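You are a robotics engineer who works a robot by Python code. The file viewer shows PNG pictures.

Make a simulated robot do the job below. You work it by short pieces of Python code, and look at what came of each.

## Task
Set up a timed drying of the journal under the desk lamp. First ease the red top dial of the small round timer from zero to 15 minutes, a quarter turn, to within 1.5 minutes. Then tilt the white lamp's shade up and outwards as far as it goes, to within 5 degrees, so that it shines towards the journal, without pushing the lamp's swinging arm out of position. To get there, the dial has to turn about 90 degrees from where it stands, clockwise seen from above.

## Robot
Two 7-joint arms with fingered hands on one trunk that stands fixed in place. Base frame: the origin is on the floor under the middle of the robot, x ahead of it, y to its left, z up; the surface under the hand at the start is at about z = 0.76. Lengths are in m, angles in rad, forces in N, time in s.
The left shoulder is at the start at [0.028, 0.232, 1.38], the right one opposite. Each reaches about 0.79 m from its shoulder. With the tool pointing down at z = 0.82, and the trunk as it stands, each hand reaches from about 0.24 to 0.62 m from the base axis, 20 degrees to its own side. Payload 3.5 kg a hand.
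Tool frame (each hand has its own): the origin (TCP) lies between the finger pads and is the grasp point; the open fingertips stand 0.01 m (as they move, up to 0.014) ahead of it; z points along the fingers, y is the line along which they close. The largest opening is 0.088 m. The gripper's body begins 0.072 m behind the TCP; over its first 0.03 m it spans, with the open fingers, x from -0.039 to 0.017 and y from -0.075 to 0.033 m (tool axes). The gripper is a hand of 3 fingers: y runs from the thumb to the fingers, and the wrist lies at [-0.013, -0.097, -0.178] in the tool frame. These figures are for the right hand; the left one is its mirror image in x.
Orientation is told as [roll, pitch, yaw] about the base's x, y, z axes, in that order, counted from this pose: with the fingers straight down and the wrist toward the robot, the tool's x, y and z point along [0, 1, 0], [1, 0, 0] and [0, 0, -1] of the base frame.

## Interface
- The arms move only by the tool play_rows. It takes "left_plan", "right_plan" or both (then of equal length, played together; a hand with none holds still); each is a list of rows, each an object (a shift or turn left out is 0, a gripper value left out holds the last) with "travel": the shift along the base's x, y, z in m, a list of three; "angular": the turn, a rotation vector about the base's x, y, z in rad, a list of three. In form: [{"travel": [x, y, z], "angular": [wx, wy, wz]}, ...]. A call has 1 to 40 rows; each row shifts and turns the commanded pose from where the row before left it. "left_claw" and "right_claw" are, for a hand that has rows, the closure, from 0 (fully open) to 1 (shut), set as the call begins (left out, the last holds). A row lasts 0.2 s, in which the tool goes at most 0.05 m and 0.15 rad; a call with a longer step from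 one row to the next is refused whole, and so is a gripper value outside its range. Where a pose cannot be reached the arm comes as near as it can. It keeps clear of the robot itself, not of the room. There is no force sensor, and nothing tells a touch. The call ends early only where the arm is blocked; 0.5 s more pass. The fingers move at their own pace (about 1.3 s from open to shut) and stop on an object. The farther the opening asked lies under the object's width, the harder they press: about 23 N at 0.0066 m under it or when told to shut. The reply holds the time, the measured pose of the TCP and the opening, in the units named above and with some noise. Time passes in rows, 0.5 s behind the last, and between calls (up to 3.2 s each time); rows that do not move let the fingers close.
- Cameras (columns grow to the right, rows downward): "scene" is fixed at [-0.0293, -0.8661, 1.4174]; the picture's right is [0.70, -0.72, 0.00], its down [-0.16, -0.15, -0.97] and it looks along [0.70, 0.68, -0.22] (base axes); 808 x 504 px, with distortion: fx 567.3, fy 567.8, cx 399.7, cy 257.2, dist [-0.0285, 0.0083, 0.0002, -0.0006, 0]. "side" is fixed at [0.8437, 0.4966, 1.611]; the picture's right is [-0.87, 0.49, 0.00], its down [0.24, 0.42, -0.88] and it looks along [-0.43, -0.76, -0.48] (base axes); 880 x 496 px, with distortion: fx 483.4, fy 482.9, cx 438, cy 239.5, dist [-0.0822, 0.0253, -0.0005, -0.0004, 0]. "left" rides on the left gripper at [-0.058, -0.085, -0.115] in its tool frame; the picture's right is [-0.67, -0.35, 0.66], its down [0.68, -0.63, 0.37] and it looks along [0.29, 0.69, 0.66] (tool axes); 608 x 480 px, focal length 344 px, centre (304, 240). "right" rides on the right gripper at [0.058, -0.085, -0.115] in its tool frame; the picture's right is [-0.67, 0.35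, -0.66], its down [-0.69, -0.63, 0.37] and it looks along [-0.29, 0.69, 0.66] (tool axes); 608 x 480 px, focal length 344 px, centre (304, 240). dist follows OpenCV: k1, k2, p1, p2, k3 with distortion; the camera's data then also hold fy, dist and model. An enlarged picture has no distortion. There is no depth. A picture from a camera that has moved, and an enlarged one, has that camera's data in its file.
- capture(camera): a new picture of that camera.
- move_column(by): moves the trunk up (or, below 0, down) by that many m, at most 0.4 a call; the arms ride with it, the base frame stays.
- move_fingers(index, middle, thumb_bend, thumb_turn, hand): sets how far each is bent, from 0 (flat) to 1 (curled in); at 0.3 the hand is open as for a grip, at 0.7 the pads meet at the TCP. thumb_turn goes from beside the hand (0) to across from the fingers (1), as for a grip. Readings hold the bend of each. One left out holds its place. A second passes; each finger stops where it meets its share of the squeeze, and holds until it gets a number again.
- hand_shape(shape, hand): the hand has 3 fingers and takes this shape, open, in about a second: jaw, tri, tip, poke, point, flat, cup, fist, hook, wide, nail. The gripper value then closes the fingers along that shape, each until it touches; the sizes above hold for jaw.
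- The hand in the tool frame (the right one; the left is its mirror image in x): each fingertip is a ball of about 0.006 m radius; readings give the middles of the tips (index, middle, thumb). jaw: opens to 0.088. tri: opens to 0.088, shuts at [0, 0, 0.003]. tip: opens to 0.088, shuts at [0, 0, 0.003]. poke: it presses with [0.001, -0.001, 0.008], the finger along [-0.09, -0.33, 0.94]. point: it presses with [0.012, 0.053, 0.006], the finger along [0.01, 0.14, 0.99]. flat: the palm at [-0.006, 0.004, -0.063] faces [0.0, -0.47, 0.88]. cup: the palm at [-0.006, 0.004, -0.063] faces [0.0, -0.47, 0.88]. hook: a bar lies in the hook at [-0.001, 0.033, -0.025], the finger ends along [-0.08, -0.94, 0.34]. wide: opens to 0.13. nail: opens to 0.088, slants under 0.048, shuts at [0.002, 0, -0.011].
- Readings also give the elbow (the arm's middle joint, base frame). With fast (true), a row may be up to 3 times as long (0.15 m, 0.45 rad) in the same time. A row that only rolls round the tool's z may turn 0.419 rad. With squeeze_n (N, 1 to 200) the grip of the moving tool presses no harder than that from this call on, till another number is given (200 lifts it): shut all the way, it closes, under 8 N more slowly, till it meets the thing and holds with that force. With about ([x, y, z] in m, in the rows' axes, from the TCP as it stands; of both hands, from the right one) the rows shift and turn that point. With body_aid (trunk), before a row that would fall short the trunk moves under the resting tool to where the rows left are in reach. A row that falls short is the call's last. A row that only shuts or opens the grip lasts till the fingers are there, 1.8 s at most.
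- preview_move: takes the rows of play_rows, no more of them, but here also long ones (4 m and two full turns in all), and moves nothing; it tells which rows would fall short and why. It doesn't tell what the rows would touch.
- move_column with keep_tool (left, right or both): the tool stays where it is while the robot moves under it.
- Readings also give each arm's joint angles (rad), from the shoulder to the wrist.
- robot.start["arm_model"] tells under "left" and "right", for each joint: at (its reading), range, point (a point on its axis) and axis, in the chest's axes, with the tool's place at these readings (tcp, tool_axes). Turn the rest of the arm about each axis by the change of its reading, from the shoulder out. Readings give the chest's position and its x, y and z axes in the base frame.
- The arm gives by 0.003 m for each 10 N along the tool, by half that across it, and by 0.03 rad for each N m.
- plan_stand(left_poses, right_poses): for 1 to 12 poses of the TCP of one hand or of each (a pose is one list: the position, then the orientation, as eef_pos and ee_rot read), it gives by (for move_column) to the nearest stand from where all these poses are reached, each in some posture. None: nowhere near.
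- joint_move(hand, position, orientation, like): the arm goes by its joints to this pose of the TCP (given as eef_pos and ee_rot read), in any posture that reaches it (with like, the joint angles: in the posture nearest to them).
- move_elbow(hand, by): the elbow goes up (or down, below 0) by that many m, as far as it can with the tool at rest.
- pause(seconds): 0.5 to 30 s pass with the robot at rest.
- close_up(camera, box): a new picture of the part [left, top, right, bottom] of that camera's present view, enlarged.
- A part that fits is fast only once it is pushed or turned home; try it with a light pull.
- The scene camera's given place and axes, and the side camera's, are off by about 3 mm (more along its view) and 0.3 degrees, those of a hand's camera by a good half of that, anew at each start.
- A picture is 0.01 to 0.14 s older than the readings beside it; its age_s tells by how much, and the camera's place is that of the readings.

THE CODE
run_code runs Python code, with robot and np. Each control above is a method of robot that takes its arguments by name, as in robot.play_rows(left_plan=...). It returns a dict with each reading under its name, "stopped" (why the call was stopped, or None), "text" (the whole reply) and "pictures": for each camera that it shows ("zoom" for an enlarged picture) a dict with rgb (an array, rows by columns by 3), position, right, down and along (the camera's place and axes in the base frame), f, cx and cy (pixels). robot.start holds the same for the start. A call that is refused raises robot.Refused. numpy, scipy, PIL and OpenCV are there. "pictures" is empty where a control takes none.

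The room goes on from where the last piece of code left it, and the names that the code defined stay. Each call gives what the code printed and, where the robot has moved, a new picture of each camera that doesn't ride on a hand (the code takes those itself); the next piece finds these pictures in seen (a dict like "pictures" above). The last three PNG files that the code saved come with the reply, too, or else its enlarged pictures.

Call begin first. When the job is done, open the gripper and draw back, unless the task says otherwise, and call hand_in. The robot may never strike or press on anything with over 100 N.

Request:
begin()

```text
The code runs in /workdir/runs/start0.
t: 0.0
left_eef_pos: [0.4221, 0.0872, 1.4606]
left_ee_rot: [0.0, 0.001, 0.0]
left_grip_width: 0.0877
left_shape: jaw
left_bend: [0.3, 0.3, 0.3, 0.97]
left_fingertips: [[-0.0055, 0.0494, 0.002], [0.0096, 0.0496, 0.0035], [0.0003, -0.05, 0.0005]]
left_joint angles: [2.079, 1.007, -1.22, 1.782, 2.272, -1.991, 1.906]
left_elbow: [0.2395, 0.3603, 1.5542]
right_eef_pos: [0.3832, -0.2587, 1.4508]
right_ee_rot: [0.002, 0.0, 0.001]
right_grip_width: 0.0876
right_shape: jaw
right_bend: [0.3, 0.3, 0.3, 0.97]
right_fingertips: [[0.0052, 0.0489, 0.0017], [-0.0088, 0.0499, 0.0023], [0.0003, -0.0497, 0.0013]]
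right_joint angles: [1.662, 1.489, -0.784, 2.016, 2.388, -2.117, 1.682]
right_elbow: [0.1621, -0.4821, 1.4862]
trunk travel left (down, up): [-0.425, 0.03]
chest position: [-0.0269, -0.0019, 1.3514]
chest axes: [[1.0, 0.0002, -0.0048], [-0.0002, 1.0, 0.0007], [0.0048, -0.0007, 1.0]]
at 0 s; pictures: scene, side
```

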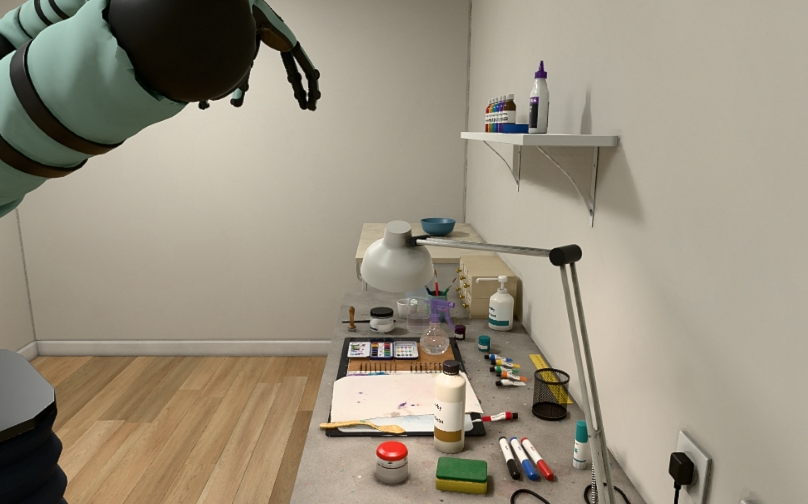

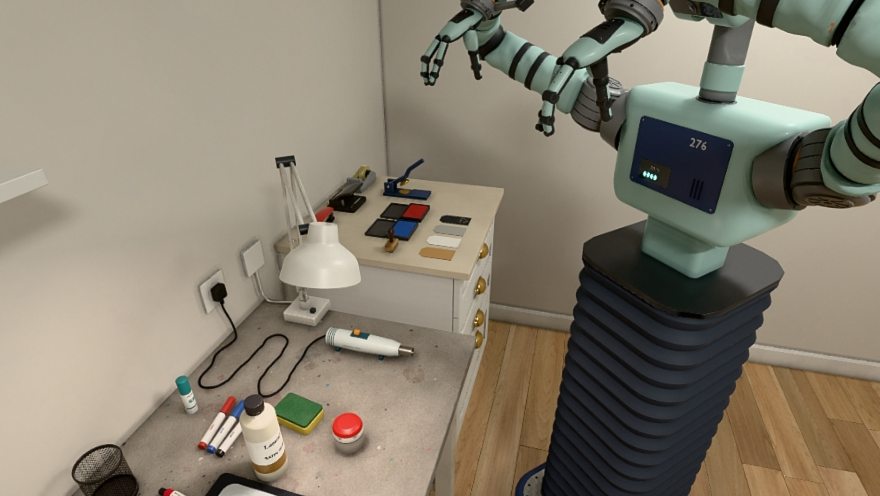

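```python
from PIL import Image
import json
def save(p,name):
    Image.fromarray(np.asarray(p['rgb']).astype(np.uint8)).save(name)
print(robot.start.keys())
for k,v in robot.start['pictures'].items():
    print(k,{a:b for a,b in v.items() if a!='rgb'})
print(robot.start['arm_model'])
r=robot.close_up(camera='scene',box=[340,200,620,400]); save(r['pictures']['zoom'],'a.png')
r=robot.close_up(camera='side',box=[240,140,440,340]); save(r['pictures']['zoom'],'b.png')
r=robot.close_up(camera='side',box=[300,390,400,470]); save(r['pictures']['zoom'],'c.png')
print(r['text'])
```

```text
dict_keys(['stopped', 'text', 't', 'left_eef_pos', 'left_ee_rot', 'left_grip_width', 'left_shape', 'left_bend', 'left_fingertips', 'left_joint angles', 'left_elbow', 'right_eef_pos', 'right_ee_rot', 'right_grip_width', 'right_shape', 'right_bend', 'right_fingertips', 'right_joint angles', 'right_elbow', 'trunk travel left (down, up)', 'chest position', 'chest axes', 'pictures', 'arm_model'])
scene {'position': array([-0.0293, -0.8661,  1.4174]), 'right': array([ 0.6955, -0.7186,  0.    ]), 'down': array([-0.1598, -0.1546, -0.975 ]), 'along': array([ 0.7006,  0.678 , -0.2224]), 'f': 567.3, 'cx': 399.7, 'cy': 257.2, 'fy': 567.8, 'dist': array([-0.0285,  0.0083,  0.0002, -0.0006,  0.    ]), 'model': 'radial', 'age_s': 0.092}
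right {'position': array([ 0.2973, -0.2013,  1.5677]), 'right': array([ 0.3489, -0.6708,  0.6544]), 'down': array([-0.6291, -0.6853, -0.367 ]), 'along': array([ 0.6947, -0.2835, -0.6612]), 'f': 343.7, 'cx': 304.0, 'cy': 240.0, 'age_s': 0.02}
left {'position': array([0.3382, 0.0288, 1.5755]), 'right': array([-0.3483, -0.6697, -0.656 ]), 'down': array([-0.6298,  0.6855, -0.3654]), 'along': array([ 0.6943,  0.2859, -0.6604]), 'f': 343.7, 'cx': 304.0, 'cy': 240.0, 'age_s': 0.047}
side {'position': array([0.8437, 0.4966, 1.611 ]), 'right': array([-0.8711,  0.4912,  0.    ]), 'down': array([ 0.2373,  0.4209, -0.8755]), 'along': array([-0.43  , -0.7626, -0.4832]), 'f': 483.4, 'cx': 438.0, 'cy': 239.5, 'fy': 482.9, 'dist': array([-0.0822,  0.0253, -0.0005, -0.0004,  0.    ]), 'model': 'radial', 'age_s': 0.078}
{'left': {'at': [2.07869, 1.00705, -1.21964, 1.78163, 2.27312, -1.99177, 1.90555], 'range': [[-1.15192, 2.96706], [-0.40143, 2.56563], [-2.56563, 2.56563], [0.03491, 2.51327], [-2.86234, 2.86234], [-2.86234, 2.86234], [-3.00197, 3.00197]], 'point': [[0.0376, 0.1739, 0.0011], [0.055, 0.2326, 0.0293], [0.1149, 0.2788, 0.0787], [0.2653, 0.3619, 0.2042], [0.3062, 0.2846, 0.2436], [0.3486, 0.1006, 0.29], [0.382, 0.1006, 0.2463]], 'axis': [[0.0005, -0.9555, -0.2949], [-0.4878, -0.2576, 0.8341], [-0.6634, -0.5117, -0.546], [0.6532, -0.04, -0.7561], [-0.2181, 0.9463, -0.2385], [-0.9538, 0.2837, -0.0992], [-0.6067, 0.0011, 0.7949]], 'slides': [False, False, False, False, False, False, False], 'tcp': [0.4466, 0.0877, 0.1128], 'tool_axes': [[-0.0006, 1.0, -0.0018], [1.0, 0.0006, 0.0062], [0.0062, -0.0018, -1.0]]}, 'right': {'at': [1.66086, 1.48964, -0.78295, 2.0162, 2.38709, -2.11656, 1.68162], 'range': [[-1.15192, 2.96706], [-0.40143, 2.56563], [-2.56563, 2.56563], [0.03491, 2.51327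], [-2.86234, 2.86234], [-2.86234, 2.86234], [-3.00197, 3.00197]], 'point': [[0.0376, -0.1721, 0.0013], [0.0574, -0.233, 0.0221], [0.0908, -0.3122, 0.0499], [0.1858, -0.4832, 0.1336], [0.2366, -0.4262, 0.1916], [0.3087, -0.2691, 0.2806], [0.342, -0.2691, 0.2368]], 'axis': [[-0.0005, -0.9551, 0.2962], [0.0916, -0.295, -0.9511], [0.37, -0.8767, 0.3075], [-0.72, -0.0613, 0.6913], [0.3705, 0.8083, 0.4576], [0.9876, 0.0956, 0.1244], [0.6066, 0.0, -0.795]], 'slides': [False, False, False, False, False, False, False], 'tcp': [0.4066, -0.2564, 0.1033], 'tool_axes': [[0.0002, 1.0, 0.0002], [1.0, -0.0002, 0.006], [0.006, 0.0002, -1.0]]}}
5.88 times; it has an f, cx and cy of its own
at 0 s; pictures: a.png, b.png, c.png
```

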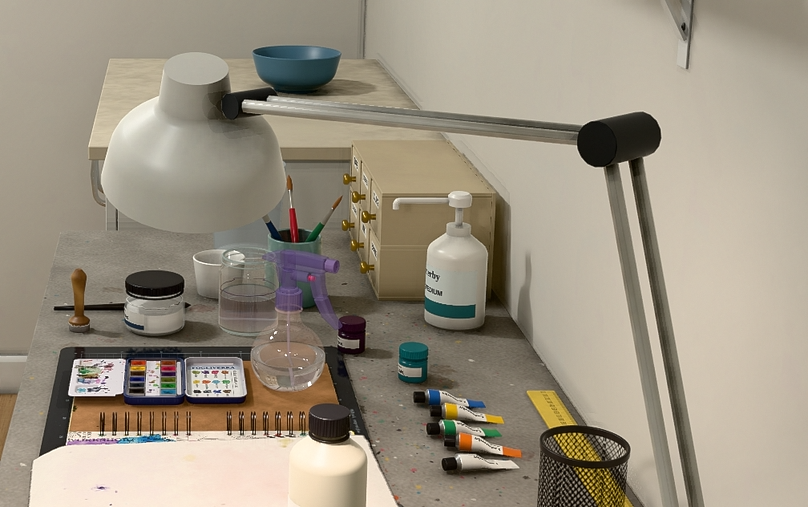

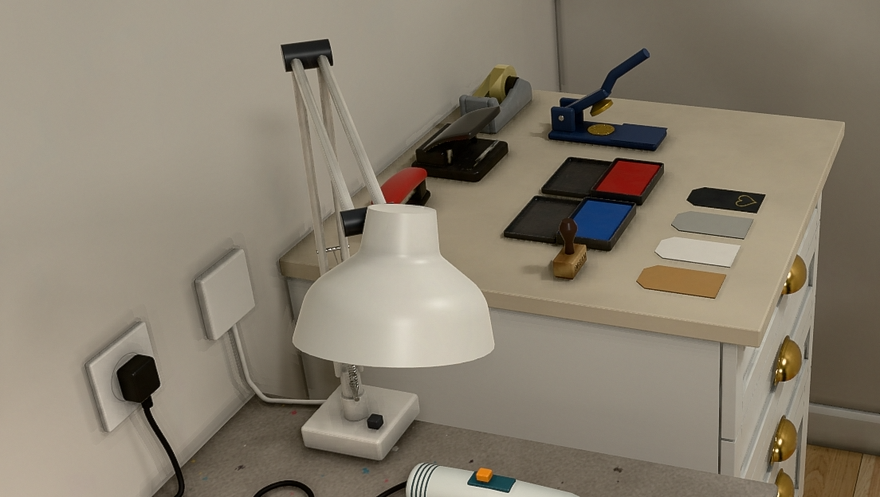

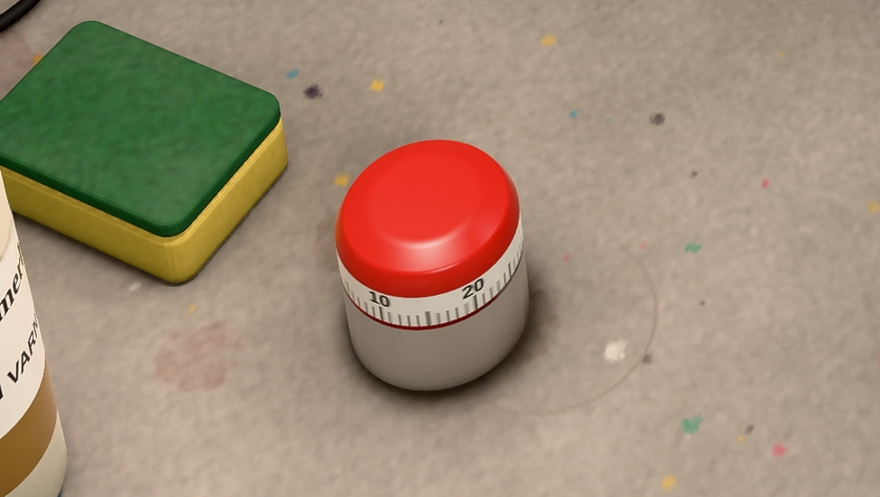

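```python
r=robot.close_up(camera='scene',box=[340,425,450,495]); save(r['pictures']['zoom'],'a.png'); Zs_timer=r['pictures']['zoom']
print({a:b for a,b in Zs_timer.items() if a!='rgb'})
r=robot.capture(camera='right'); save(r['pictures']['right'],'b.png'); R0=r['pictures']['right']
r=robot.capture(camera='left'); save(r['pictures']['left'],'c.png'); L0=r['pictures']['left']
```

```text
{'position': array([-0.0293, -0.8661,  1.4174]), 'right': array([ 0.6955, -0.7186,  0.    ]), 'down': array([-0.1598, -0.1546, -0.975 ]), 'along': array([ 0.7006,  0.678 , -0.2224]), 'f': 4061.9, 'cx': 437.1, 'cy': -1202.9, 'age_s': 0.092}
at 0 s; pictures: a.png, b.png, c.png
```

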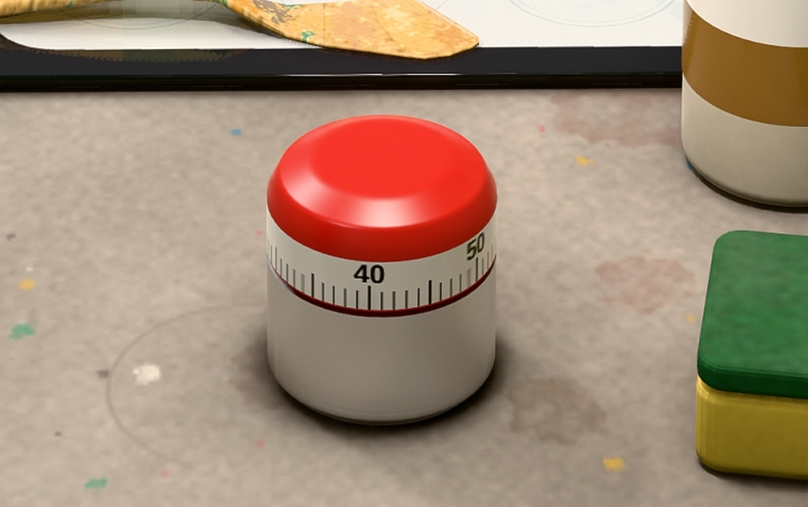

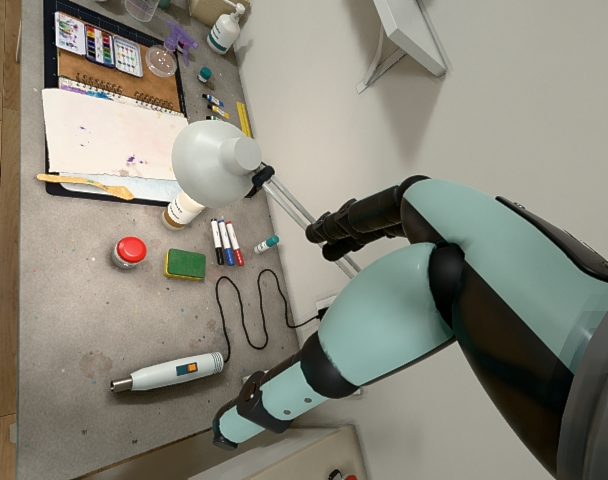

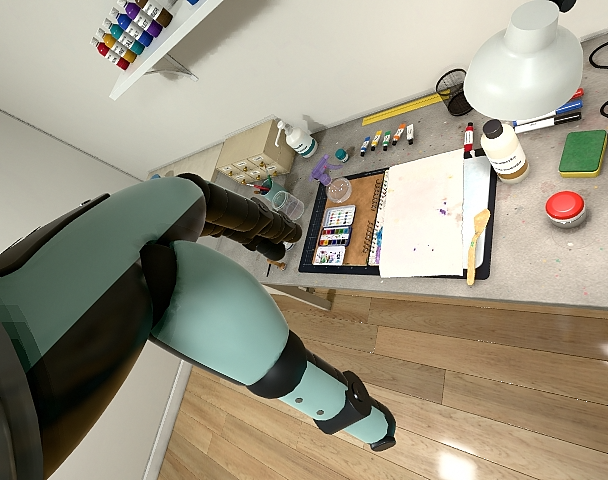

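```python
import cv2
def ray(p,u,v):
    f=p['f']; fy=p.get('fy',f)
    if 'dist' in p and p['dist'] is not None:
        K=np.array([[f,0,p['cx']],[0,fy,p['cy']],[0,0,1]])
        x,y=cv2.undistortPoints(np.array([[[u,v]]],float),K,np.array(p['dist'],float))[0,0]
    else:
        x=(u-p['cx'])/f; y=(v-p['cy'])/fy
    d=np.array(p['along'])+x*np.array(p['right'])+y*np.array(p['down'])
    return np.array(p['position'],float),d/np.linalg.norm(d)
def tri(obs):
    A=np.zeros((3,3));b=np.zeros(3);rs=[]
    for p,u,v in obs:
        o,d=ray(p,u,v);M=np.eye(3)-np.outer(d,d);A+=M;b+=M@o;rs.append((o,M))
    X=np.linalg.solve(A,b)
    return X.round(4),[round(float(np.linalg.norm(M@(X-o))),4) for o,M in rs]
def proj(p,X):
    X=np.atleast_2d(np.array(X,float))-np.array(p['position'])
    x=X@np.array(p['right']);y=X@np.array(p['down']);z=X@np.array(p['along'])
    x=x/z;y=y/z
    if 'dist' in p and p['dist'] is not None:
        k1,k2,p1,p2,k3=p['dist'];r2=x*x+y*y;s=1+k1*r2+k2*r2*r2+k3*r2**3
        x,y=x*s+2*p1*x*y+p2*(r2+2*x*x),y*s+p1*(r2+2*y*y)+2*p2*x*y
    return np.stack([p['cx']+p['f']*x,p['cy']+p.get('fy',p['f'])*y],-1)
def onz(p,u,v,z):
    o,d=ray(p,u,v);return (o+d*(z-o[2])/d[2]).round(4)
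S0=robot.start['pictures']['scene'];D0=robot.start['pictures']['side']
Zs_lamp=robot.close_up(camera='scene',box=[340,200,620,400])['pictures']['zoom']
Zd_lamp=robot.close_up(camera='side',box=[240,140,440,340])['pictures']['zoom']
Zd_timer=robot.close_up(camera='side',box=[300,390,400,470])['pictures']['zoom']
print('timer top',tri([(Zs_timer,382,159),(Zd_timer,428,196),(R0,131,248),(L0,565,204)]))
print('cap top',tri([(Zs_lamp,195,68),(Zd_lamp,402,209),(R0,247,153),(L0,535,14)]))
print('elbow',tri([(Zs_lamp,619,139),(Zd_lamp,307,55)]))
print('bottle top',tri([(Zs_lamp,329,412),(D0,254,402),(L0,492,128)]))
for n,(u,v) in dict(edge1=(20,20),edge2=(18,440)).items(): print(n,onz(R0,u,v,0.76))
print('base',onz(Zd_lamp,360,408,0.79))
r=robot.close_up(camera='right',box=[160,100,320,240]); save(r['pictures']['zoom'],'a.png'); Zr_lamp=r['pictures']['zoom']
r=robot.close_up(camera='left',box=[450,0,608,130]); save(r['pictures']['zoom'],'b.png'); Zl_lamp=r['pictures']['zoom']
r=robot.close_up(camera='scene',box=[350,205,470,300]); save(r['pictures']['zoom'],'c.png'); Zs_head=r['pictures']['zoom']
```

```text
timer top (array([ 0.6735, -0.1718,  0.818 ]), [0.0055, 0.0042, 0.0022, 0.0014])
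cap top (array([ 0.6621, -0.1991,  1.2551]), [0.0058, 0.0025, 0.0025, 0.0011])
elbow (array([ 0.6456, -0.5189,  1.2575]), [0.0032, 0.0032])
bottle top (array([ 0.8327, -0.1839,  0.9464]), [0.0046, 0.0043, 0.0009])
edge1 [0.9731 0.3913 0.76  ]
edge2 [ 0.3191 -0.2719  0.76  ]
base [ 0.6266 -0.6479  0.79  ]
at 0 s; pictures: a.png, b.png, c.png
```

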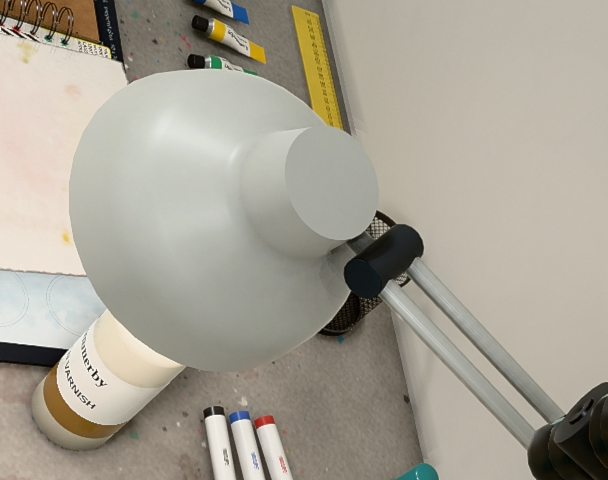

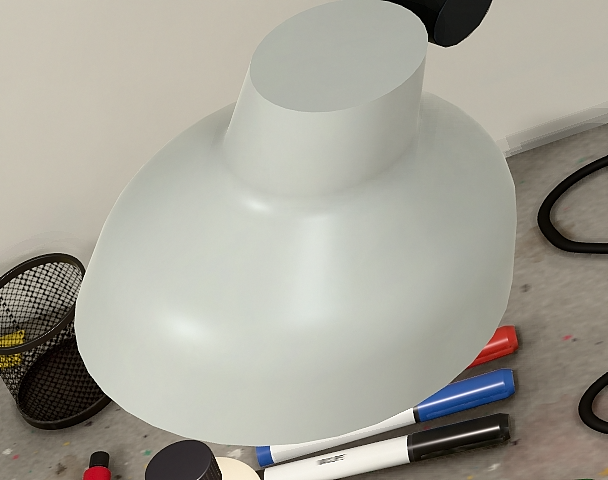

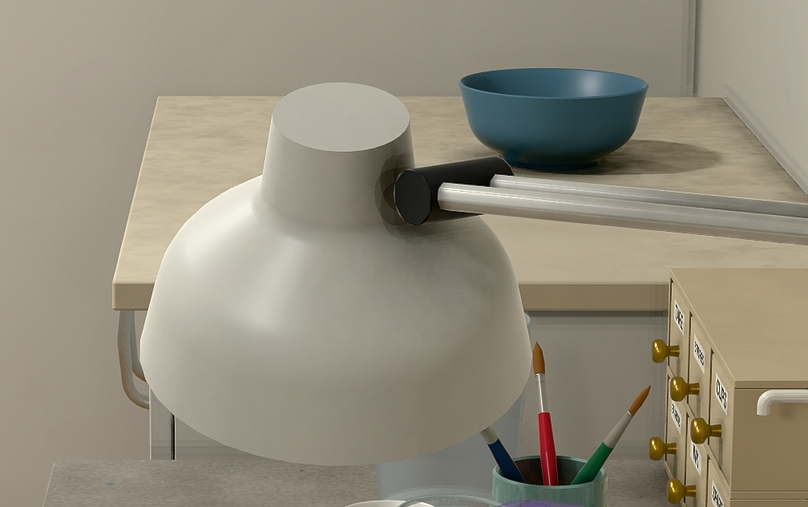

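```python
from scipy.spatial.transform import Rotation as Rot
B=np.array([[0,1,0],[1,0,0],[0,0,-1]],float).T  # columns tool axes
def R_of(rpy): return Rot.from_euler('xyz',rpy).as_matrix()@B
def rpy_of(R): return Rot.from_matrix(R@B.T).as_euler('xyz')
T=[0.673,-0.172,0.805]
for hand in ['right','left']:
  for y0 in [90,60,45,30,0,-30,-45]:
    poses=[T+[0,0,np.radians(y0-k)] for k in (0,45,90)]
    try:
        r=robot.plan_stand(**{hand+'_poses':poses})
        print(hand,y0,r['text'])
    except robot.Refused as e: print(hand,y0,e)
```

```text
right 90 by: -0.4
right 60 by: -0.4
right 45 by: -0.4
right 30 by: -0.4
right 0 by: -0.4
right -30 by: None
right -45 by: None
left 90 by: None
left 60 by: None
left 45 by: None
left 30 by: None
left 0 by: None
left -30 by: None
left -45 by: None
at 0 s; pictures: scene, side
```

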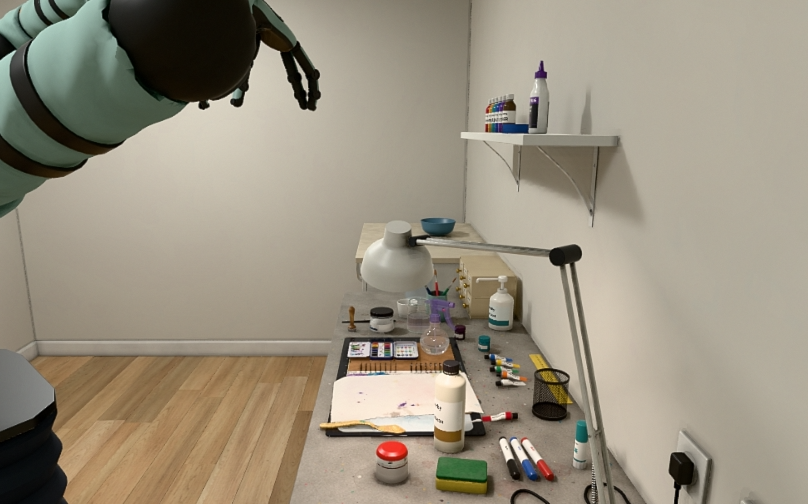

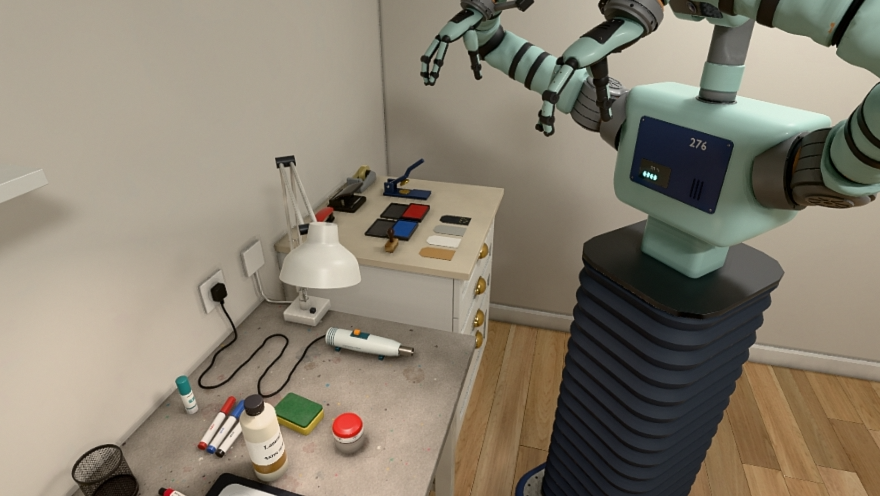

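```python
print('hinge near',tri([(Zs_head,412,196),(Zr_lamp,362,279)]))
print('hinge far',tri([(Zs_head,500,178),(Zr_lamp,408,241),(Zd_lamp,346,223)]))
print('cap',tri([(Zs_head,341,117),(Zr_lamp,332,183),(Zl_lamp,338,55),(Zd_lamp,402,209)]))
print('elbow near',tri([(Zs_lamp,597,144),(Zd_lamp,328,52)]))
print('elbow far',tri([(Zs_lamp,645,134),(Zd_lamp,285,57)]))
AM=robot.start['arm_model']
def fk(hand,q):
    m=AM[hand];R=np.eye(3);t=np.zeros(3);pts=[];axs=[]
    for i in range(7):
        p=np.array(m['point'][i]);a=np.array(m['axis'][i]);a=a/np.linalg.norm(a)
        pts.append(R@p+t);axs.append(R@a)
        Ri=Rot.from_rotvec(a*(q[i]-m['at'][i])).as_matrix()
        t=t+R@(p-Ri@p);R=R@Ri
    return R@np.array(m['tcp'])+t,R@np.array(m['tool_axes']).T,np.array(pts),np.array(axs)
def fkw(hand,q,st):
    C=np.array(st['chest axes']).T;c=np.array(st['chest position'])
    p,R,pts,axs=fk(hand,q)
    return C@p+c,C@R,pts@C.T+c
st=robot.start
print(fkw('right',st['right_joint angles'],st))
for dz in [0,-0.1,-0.2,-0.3]:
    pass
r=robot.preview_move(right_plan=[{'travel':[0.29,0.087,-0.645],'angular':[0,0,0.8]}]);print(r['text'])
```

```text
hinge near (array([ 0.6559, -0.2351,  1.2348]), [0.0046, 0.0046])
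hinge far (array([ 0.6932, -0.239 ,  1.2356]), [0.0045, 0.0045, 0.0003])
cap (array([ 0.6624, -0.1997,  1.2548]), [0.0057, 0.0036, 0.0007, 0.0021])
elbow near (array([ 0.6277, -0.5164,  1.2576]), [0.0035, 0.0035])
elbow far (array([ 0.6637, -0.5239,  1.2577]), [0.0027, 0.0027])
(array([ 0.38016835, -0.25802707,  1.45255807]), array([[-5.44337002e-04,  1.00002930e+00,  4.73903565e-04],
       [ 9.99999891e-01,  5.41833908e-04,  7.32609474e-04],
       [ 7.30188422e-04,  4.74202616e-04, -1.00002941e+00]]), array([[ 0.01074066, -0.17399339,  1.35239905],
       [ 0.03065069, -0.23489731,  1.37308299],
       [ 0.06425002, -0.31407681,  1.40070181],
       [ 0.15979457, -0.48501965,  1.48390038],
       [ 0.2108357 , -0.4280078 ,  1.54167758],
       [ 0.28325796, -0.27089361,  1.63039164],
       [ 0.31631579, -0.2708457 ,  1.58640779]]))
right hand would fall short: row 1 (row 1: the arm is stretched; short by 0.12 m and 0.14 rad; the last pose is in reach with the trunk moved by -0.25 m; with body_aid the robot looks for a place from which the rows are in reach)
right fingertips at the last pose, as now bent (base frame): [[0.702, -0.132, 0.805], [0.713, -0.141, 0.804], [0.637, -0.206, 0.806]]
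at 0 s; pictures: scene, side
```

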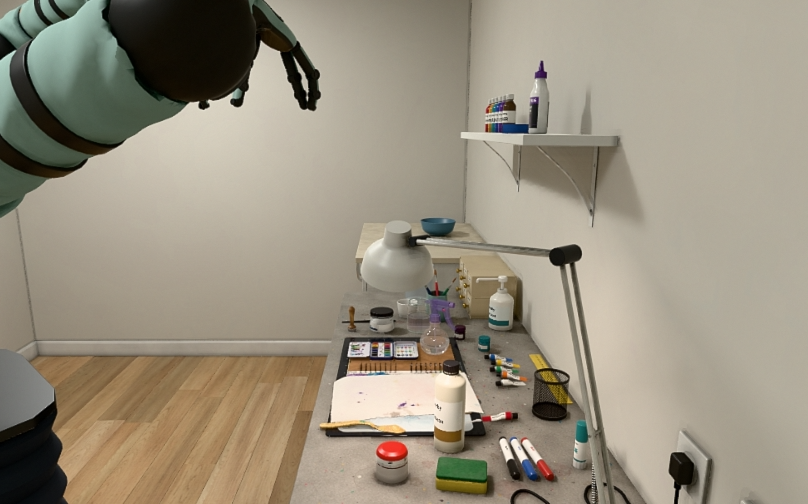

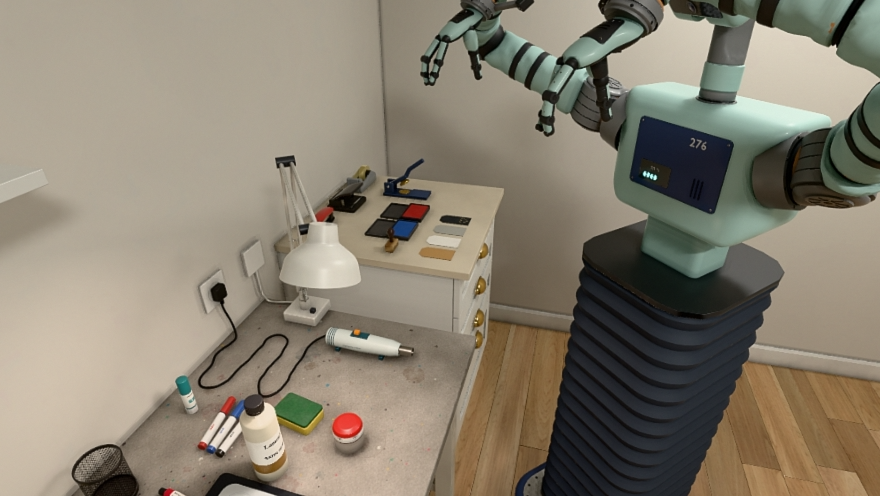

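```python
def show(r):
    for k in ['t','stopped','left_eef_pos','left_ee_rot','right_eef_pos','right_ee_rot','left_grip_width','right_grip_width','left_joint angles','right_joint angles','left_elbow','right_elbow','chest position','chest axes','trunk travel left (down, up)']:
        print(k,np.round(r[k],4).tolist() if k not in('stopped',) else r[k])
st=robot.move_column(by=-0.2); show(st)
R1=robot.capture(camera='right')['pictures']['right'];save(R1,'a.png')
L1=robot.capture(camera='left')['pictures']['left'];save(L1,'b.png')
```

```text
t 3.0
stopped None
left_eef_pos [0.4209, 0.086, 1.2613]
left_ee_rot [0.0, -0.001, 0.0]
right_eef_pos [0.3812, -0.2588, 1.2509]
right_ee_rot [0.002, -0.001, 0.001]
left_grip_width 0.0877
right_grip_width 0.0877
left_joint angles [2.464, 1.119, -1.457, 1.901, 2.365, -1.854, 1.902]
right_joint angles [1.993, 1.655, -0.932, 2.122, 2.498, -2.08, 1.702]
left_elbow [0.2384, 0.3706, 1.3853]
right_elbow [0.1646, -0.4912, 1.292]
chest position [0.0136, -0.0006, 1.149]
chest axes [[0.9902, 0.0001, -0.1396], [0.0, 1.0, 0.0007], [0.1396, -0.0006, 0.9902]]
trunk travel left (down, up) [-0.225, 0.23]
at 3 s; pictures: scene, side, a.png, b.png
```

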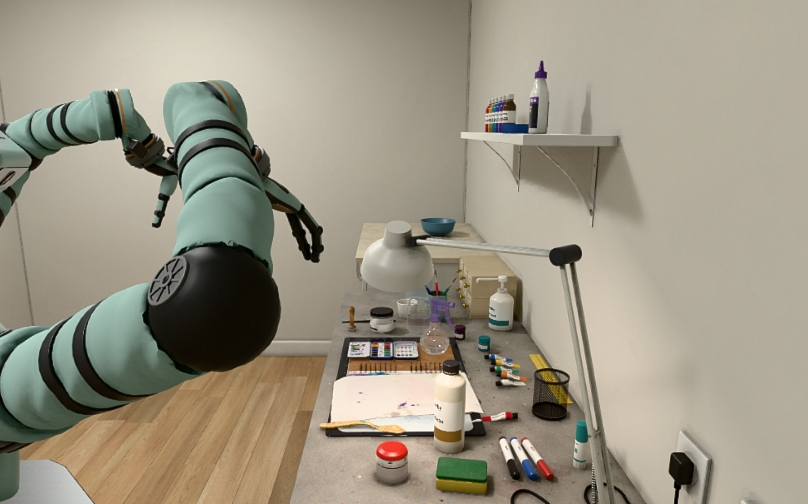

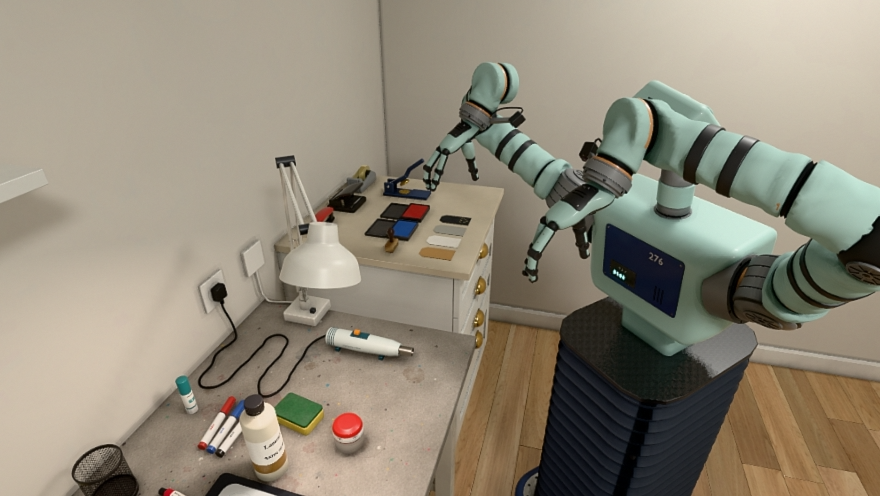

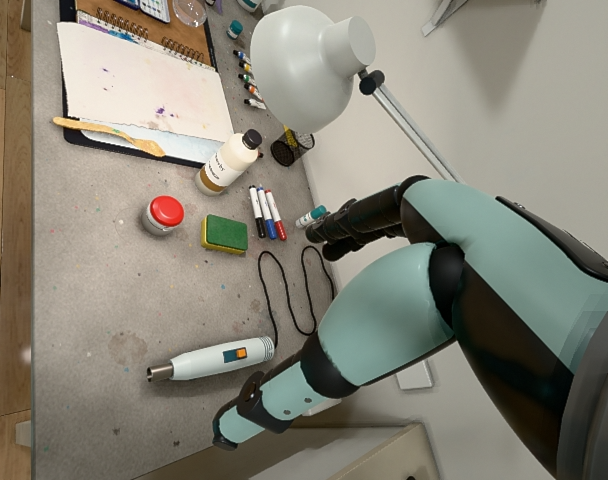

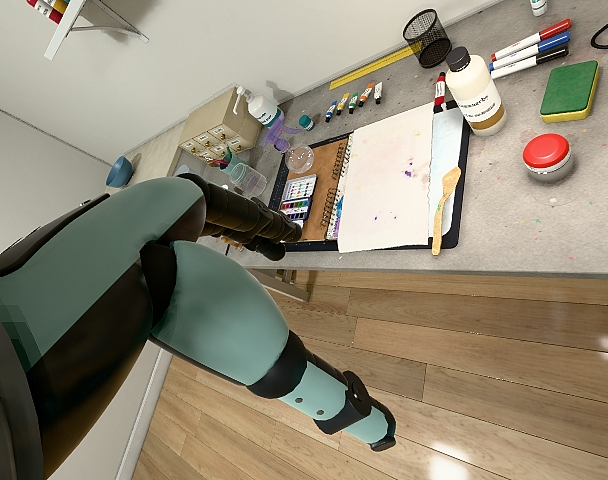

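```python
def zoom(cam,box,name=None):
    p=robot.close_up(camera=cam,box=[int(b) for b in box])['pictures']['zoom']
    if name: save(p,name)
    return p
Zr1_lamp=zoom('right',[235,0,415,142],'a.png')
Zr1_timer=zoom('right',[114,175,214,255],'b.png')
Zl1_timer=zoom('left',[498,118,598,198],'c.png')
```

```text
at 3 s; pictures: a.png, b.png, c.png
```

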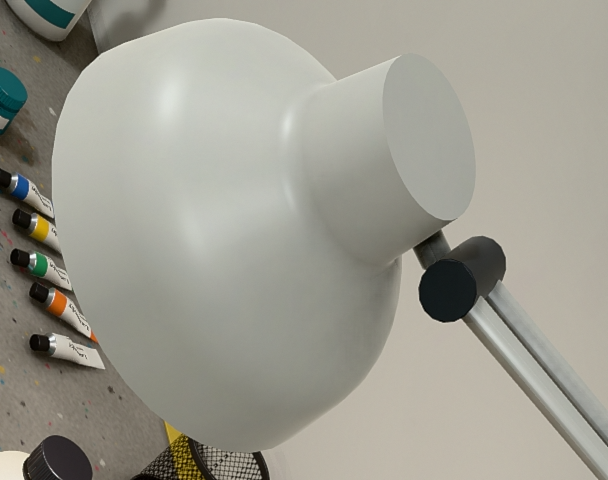

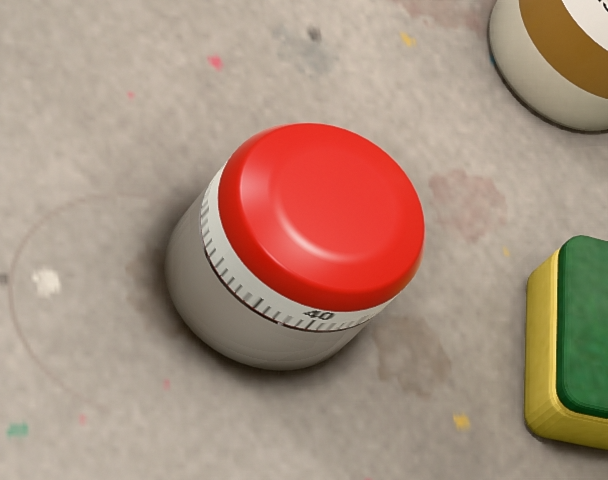

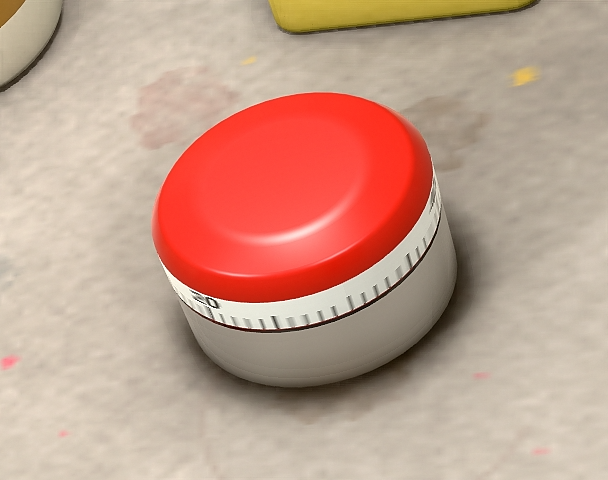

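```python
from scipy.optimize import least_squares
def redmask(p):
    a=np.asarray(p['rgb']).astype(int)
    m=((a[...,0]>110)&(a[...,0]-a[...,1]>70)&(a[...,0]-a[...,2]>70)&(a[...,1]<0.45*a[...,0])).astype(np.uint8)
    m=cv2.morphologyEx(m,cv2.MORPH_OPEN,np.ones((7,7),np.uint8))
    cs,_=cv2.findContours(m,cv2.RETR_EXTERNAL,cv2.CHAIN_APPROX_NONE)
    c=max(cs,key=cv2.contourArea)
    return cv2.convexHull(c)[:,0,:].astype(float)
th=np.linspace(0,2*np.pi,120,endpoint=False)
dirs=np.stack([np.cos(np.linspace(0,2*np.pi,48,endpoint=False)),np.sin(np.linspace(0,2*np.pi,48,endpoint=False))],1)
def circ(c,r,z): return np.stack([c[0]+r*np.cos(th),c[1]+r*np.sin(th),np.full_like(th,z)],1)
views=[Zs_timer,Zd_timer,Zr1_timer,Zl1_timer]
sup=[(redmask(p)@dirs.T).max(0) for p in views]
def res(x,out=False):
    cx,cy,r,za,h1,r1,h2,r2=x[:8]
    P=np.vstack([circ((cx,cy),r,za),circ((cx,cy),r1,za+h1),circ((cx,cy),r2,za+h2)])
    e=[]
    for i,(p,s) in enumerate(zip(views,sup)):
        uv=proj(p,P)+x[8+2*i:10+2*i]*p['f']
        e.append((uv@dirs.T).max(0)-s)
    sig=np.repeat([0.006,0.006,0.003,0.003],2)
    return np.concatenate(e+[x[8:]/sig*10,[(r1-0.029)*300,(r2-0.02)*300,(h1-0.008)*300,(h2-0.015)*300]])
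s=least_squares(res,np.r_[0.673,-0.172,0.031,0.803,0.008,0.029,0.015,0.02,np.zeros(8)],x_scale=0.001)
print(s.x.round(4),np.std(s.fun))
print('hinge near',tri([(Zs_head,412,196),(Zr_lamp,362,279),(Zr1_lamp,447,290)]))
print('hinge near',tri([(Zr_lamp,362,279),(Zr1_lamp,447,290)]))
print('cap',tri([(Zr_lamp,332,183),(Zl_lamp,338,55),(Zr1_lamp,429,137)]))
# table height from specks
print('white speck',tri([(Zs_timer,147,374),(Zd_timer,616,351),(Zr1_timer,46,282)]))
print('yellow speck',tri([(Zs_timer,613,464),(Zd_timer,377,86),(Zr1_timer,461,421),(Zl1_timer,525,76)]))
print('yellow speck',tri([(Zr1_timer,461,421),(Zl1_timer,525,76)]))
print('pink speck',tri([(Zr1_timer,215,62),(Zl1_timer,9,362)]))
```

```text
[ 6.785e-01 -1.734e-01  3.090e-02  8.064e-01  7.000e-03  2.860e-02
  8.100e-03  2.700e-02 -8.600e-03  3.500e-03  5.000e-04 -2.700e-03
  1.700e-03  1.500e-03 -1.800e-03  6.000e-04] 1.4455824229936722
hinge near (array([ 0.6558, -0.2351,  1.2357]), [0.0052, 0.0041, 0.0013])
hinge near (array([ 0.6624, -0.2366,  1.2347]), [0.0009, 0.0009])
cap (array([ 0.6649, -0.2008,  1.255 ]), [0.0016, 0.0017, 0.0009])
white speck (array([ 0.6259, -0.1315,  0.7567]), [0.007, 0.0033, 0.0037])
yellow speck (array([ 0.6723, -0.2509,  0.7759]), [0.0124, 0.0141, 0.0045, 0.0133])
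yellow speck (array([ 0.6934, -0.2506,  0.7497]), [0.0003, 0.0003])
pink speck (array([ 0.7349, -0.1127,  0.7491]), [0.0002, 0.0002])
at 3 s; pictures: none, as the robot has not moved
```

```python
st=robot.move_column(by=-0.2); show(st)
R2=robot.capture(camera='right')['pictures']['right'];save(R2,'a.png')
L2=robot.capture(camera='left')['pictures']['left'];save(L2,'b.png')
```

```text
t 6.1
stopped None
left_eef_pos [0.4195, 0.0851, 1.0633]
left_ee_rot [-0.005, -0.006, -0.001]
right_eef_pos [0.4041, -0.2574, 1.0253]
right_ee_rot [0.0, 0.058, -0.003]
left_grip_width 0.0877
right_grip_width 0.0877
left_joint angles [2.981, 1.189, -1.354, 1.988, 2.73, -2.197, 2.231]
right_joint angles [2.815, 1.778, -1.23, 2.192, 2.871, -2.358, 1.96]
left_elbow [0.3128, 0.3714, 1.1507]
right_elbow [0.2363, -0.4955, 1.0492]
chest position [0.1107, -0.0008, 0.9168]
chest axes [[0.8864, 0.0003, -0.4629], [0.0001, 1.0, 0.0007], [0.4629, -0.0006, 0.8864]]
trunk travel left (down, up) [-0.025, 0.43]
at 6 s; pictures: scene, side, a.png, b.png
```

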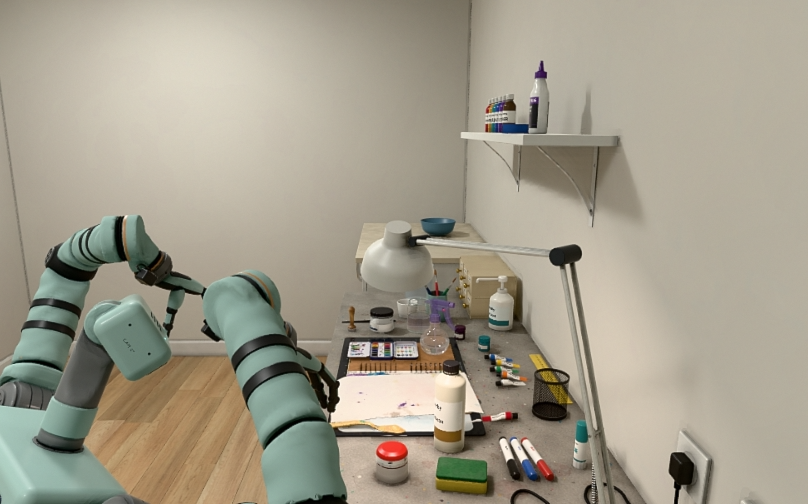

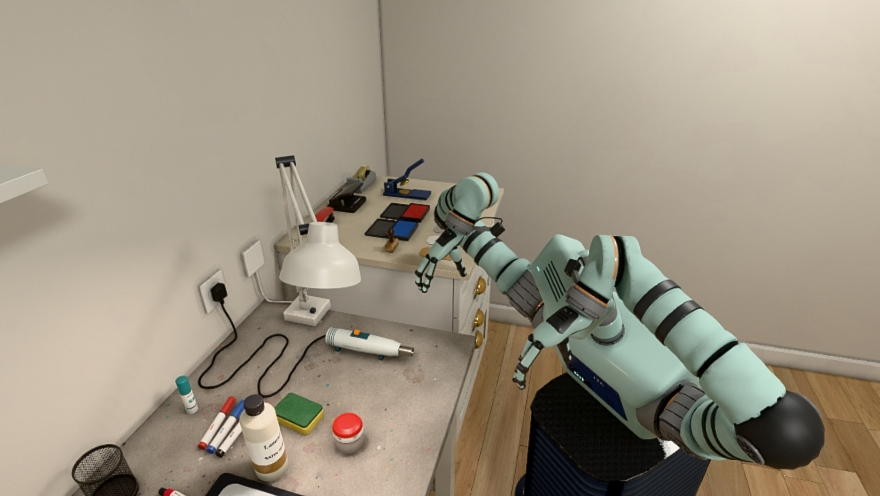

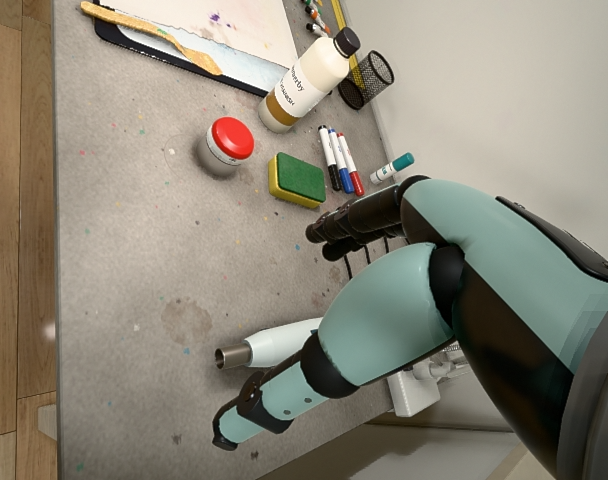

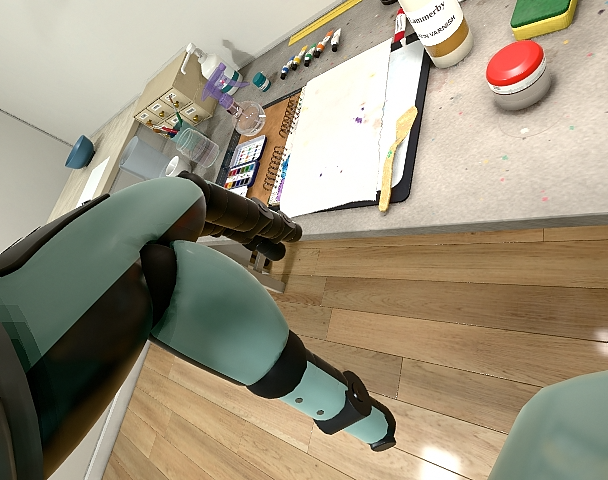

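```python
Zr2_timer=zoom('right',[176,105,276,185],'a.png')
Zl2_timer=zoom('left',[468,35,568,115],'b.png')
views=[Zs_timer,Zd_timer,Zr1_timer,Zl1_timer,Zr2_timer,Zl2_timer]
sup=[(redmask(p)@dirs.T).max(0) for p in views]
def res(x,out=False):
    cx,cy,r,za,h1,r1,h2,r2=x[:8]
    P=np.vstack([circ((cx,cy),r,za),circ((cx,cy),r1,za+h1),circ((cx,cy),r2,za+h2)])
    e=[]
    for i,(p,s) in enumerate(zip(views,sup)):
        uv=proj(p,P)+x[8+2*i:10+2*i]*p['f']
        e.append((uv@dirs.T).max(0)-s)
    sig=np.repeat([0.006,0.006]+[0.003]*(len(views)-2),2)
    return np.concatenate(e+[x[8:]/sig*10,[(r1-0.029)*300,(r2-0.02)*300,(h1-0.008)*300,(h2-0.015)*300]])
s=least_squares(res,np.r_[0.673,-0.172,0.031,0.803,0.008,0.029,0.015,0.02,np.zeros(2*len(views))],x_scale=0.001)
print(s.x.round(4),np.std(s.fun))
ZT=0.752
for n,(p,u,v) in dict(edge1=(R2,53,20),edge2=(R2,62,460),sp1=(R2,278,155),sp2=(R2,325,170),sp3=(R2,322,203),sp4=(R2,276,188),gun=(R2,220,356),spat1=(R2,85,8),spat2=(R2,220,72),mat=(R2,95,30)).items(): print(n,onz(p,u,v,ZT+(0.03 if n[:2]=='sp' and n[2]!='a' else 0)))
print(tri([(R2,347,40),(R1,253,137),(L1,457,55)]))
```

```text
[ 6.785e-01 -1.735e-01  3.090e-02  8.087e-01  7.400e-03  2.830e-02
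  1.300e-02  1.880e-02 -8.700e-03  5.300e-03  7.000e-04 -1.000e-03
  2.000e-04  2.700e-03 -1.300e-03  2.800e-03  3.400e-03 -9.000e-04
 -5.000e-04  3.000e-04] 1.5767018296444615
edge1 [0.6551 0.0674 0.752 ]
edge2 [ 0.3174 -0.2725  0.752 ]
sp1 [ 0.758  -0.2354  0.782 ]
sp2 [ 0.8254 -0.3146  0.782 ]
sp3 [ 0.7578 -0.3424  0.782 ]
sp4 [ 0.7025 -0.2658  0.782 ]
gun [ 0.4663 -0.3435  0.752 ]
spat1 [0.7077 0.0715 0.752 ]
spat2 [ 0.8278 -0.0781  0.752 ]
mat [0.6929 0.0423 0.752 ]
(array([ 0.8357, -0.1871,  0.9471]), [0.0017, 0.0008, 0.0025])
at 6 s; pictures: a.png, b.png
```

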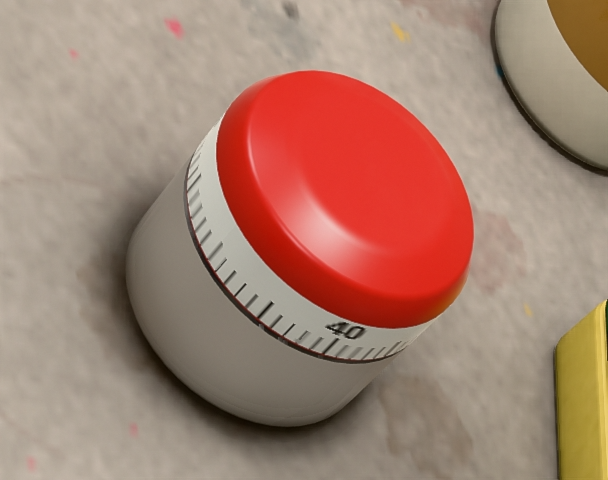

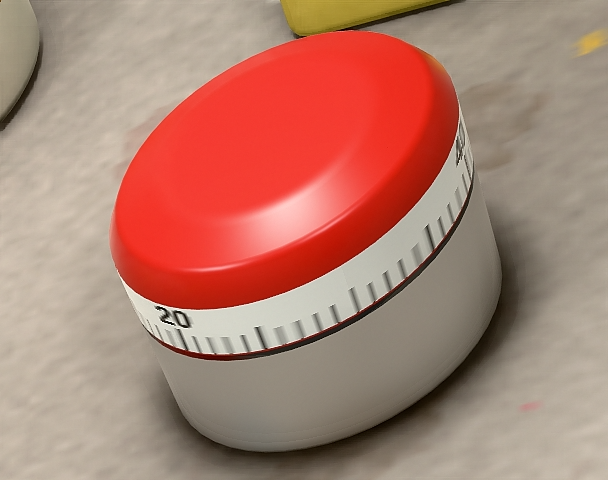

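```python
from PIL import ImageDraw
TC=np.array([0.6785,-0.1735]);TR=0.031
def unwrap(p,off=(0,0),c=None,r=TR,z0=0.75,z1=0.825,W=1440):
    c=TC if c is None else c
    az=np.radians(np.linspace(-180,180,W,endpoint=False));H=int((z1-z0)/(2*np.pi*r)*W*0.5)
    zz=np.linspace(z1,z0,H)
    A,Z=np.meshgrid(az,zz)
    P=np.stack([c[0]+r*np.cos(A),c[1]+r*np.sin(A),Z],-1).reshape(-1,3)
    uv=(proj(p,P)+np.array(off)*p['f']).reshape(H,W,2).astype(np.float32)
    im=cv2.remap(np.ascontiguousarray(p['rgb']).astype(np.uint8),uv[...,0],uv[...,1],cv2.INTER_LINEAR)
    n=np.stack([np.cos(A),np.sin(A)],-1).reshape(-1,2)
    vis=(((np.array(p['position'])[:2]-P[:,:2])*n).sum(1)>0).reshape(H,W)
    im[~vis]=40
    im=Image.fromarray(im);d=ImageDraw.Draw(im)
    for a in range(-180,180,10):
        x=(a+180)/360*W;d.line([(x,0),(x,8)],fill=(0,255,255))
        if a%30==0:d.text((x+2,8),str(a),fill=(0,255,255))
    for z in np.arange(0.75,0.825,0.01):
        y=(z1-z)/(z1-z0)*(H-1);d.line([(0,y),(12,y)],fill=(255,255,0));d.text((14,y-5),'%.2f'%z,fill=(255,255,0))
    return np.array(im)
ims=[unwrap(p,s.x[8+2*i:10+2*i]) for i,p in enumerate(views)]
Image.fromarray(np.vstack([ims[0],ims[1],ims[4],ims[5]])).save('a.png')
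OFF_S=s.x[8:10].copy();OFF_D=s.x[10:12].copy()
```

```text
at 6 s; pictures: a.png
```

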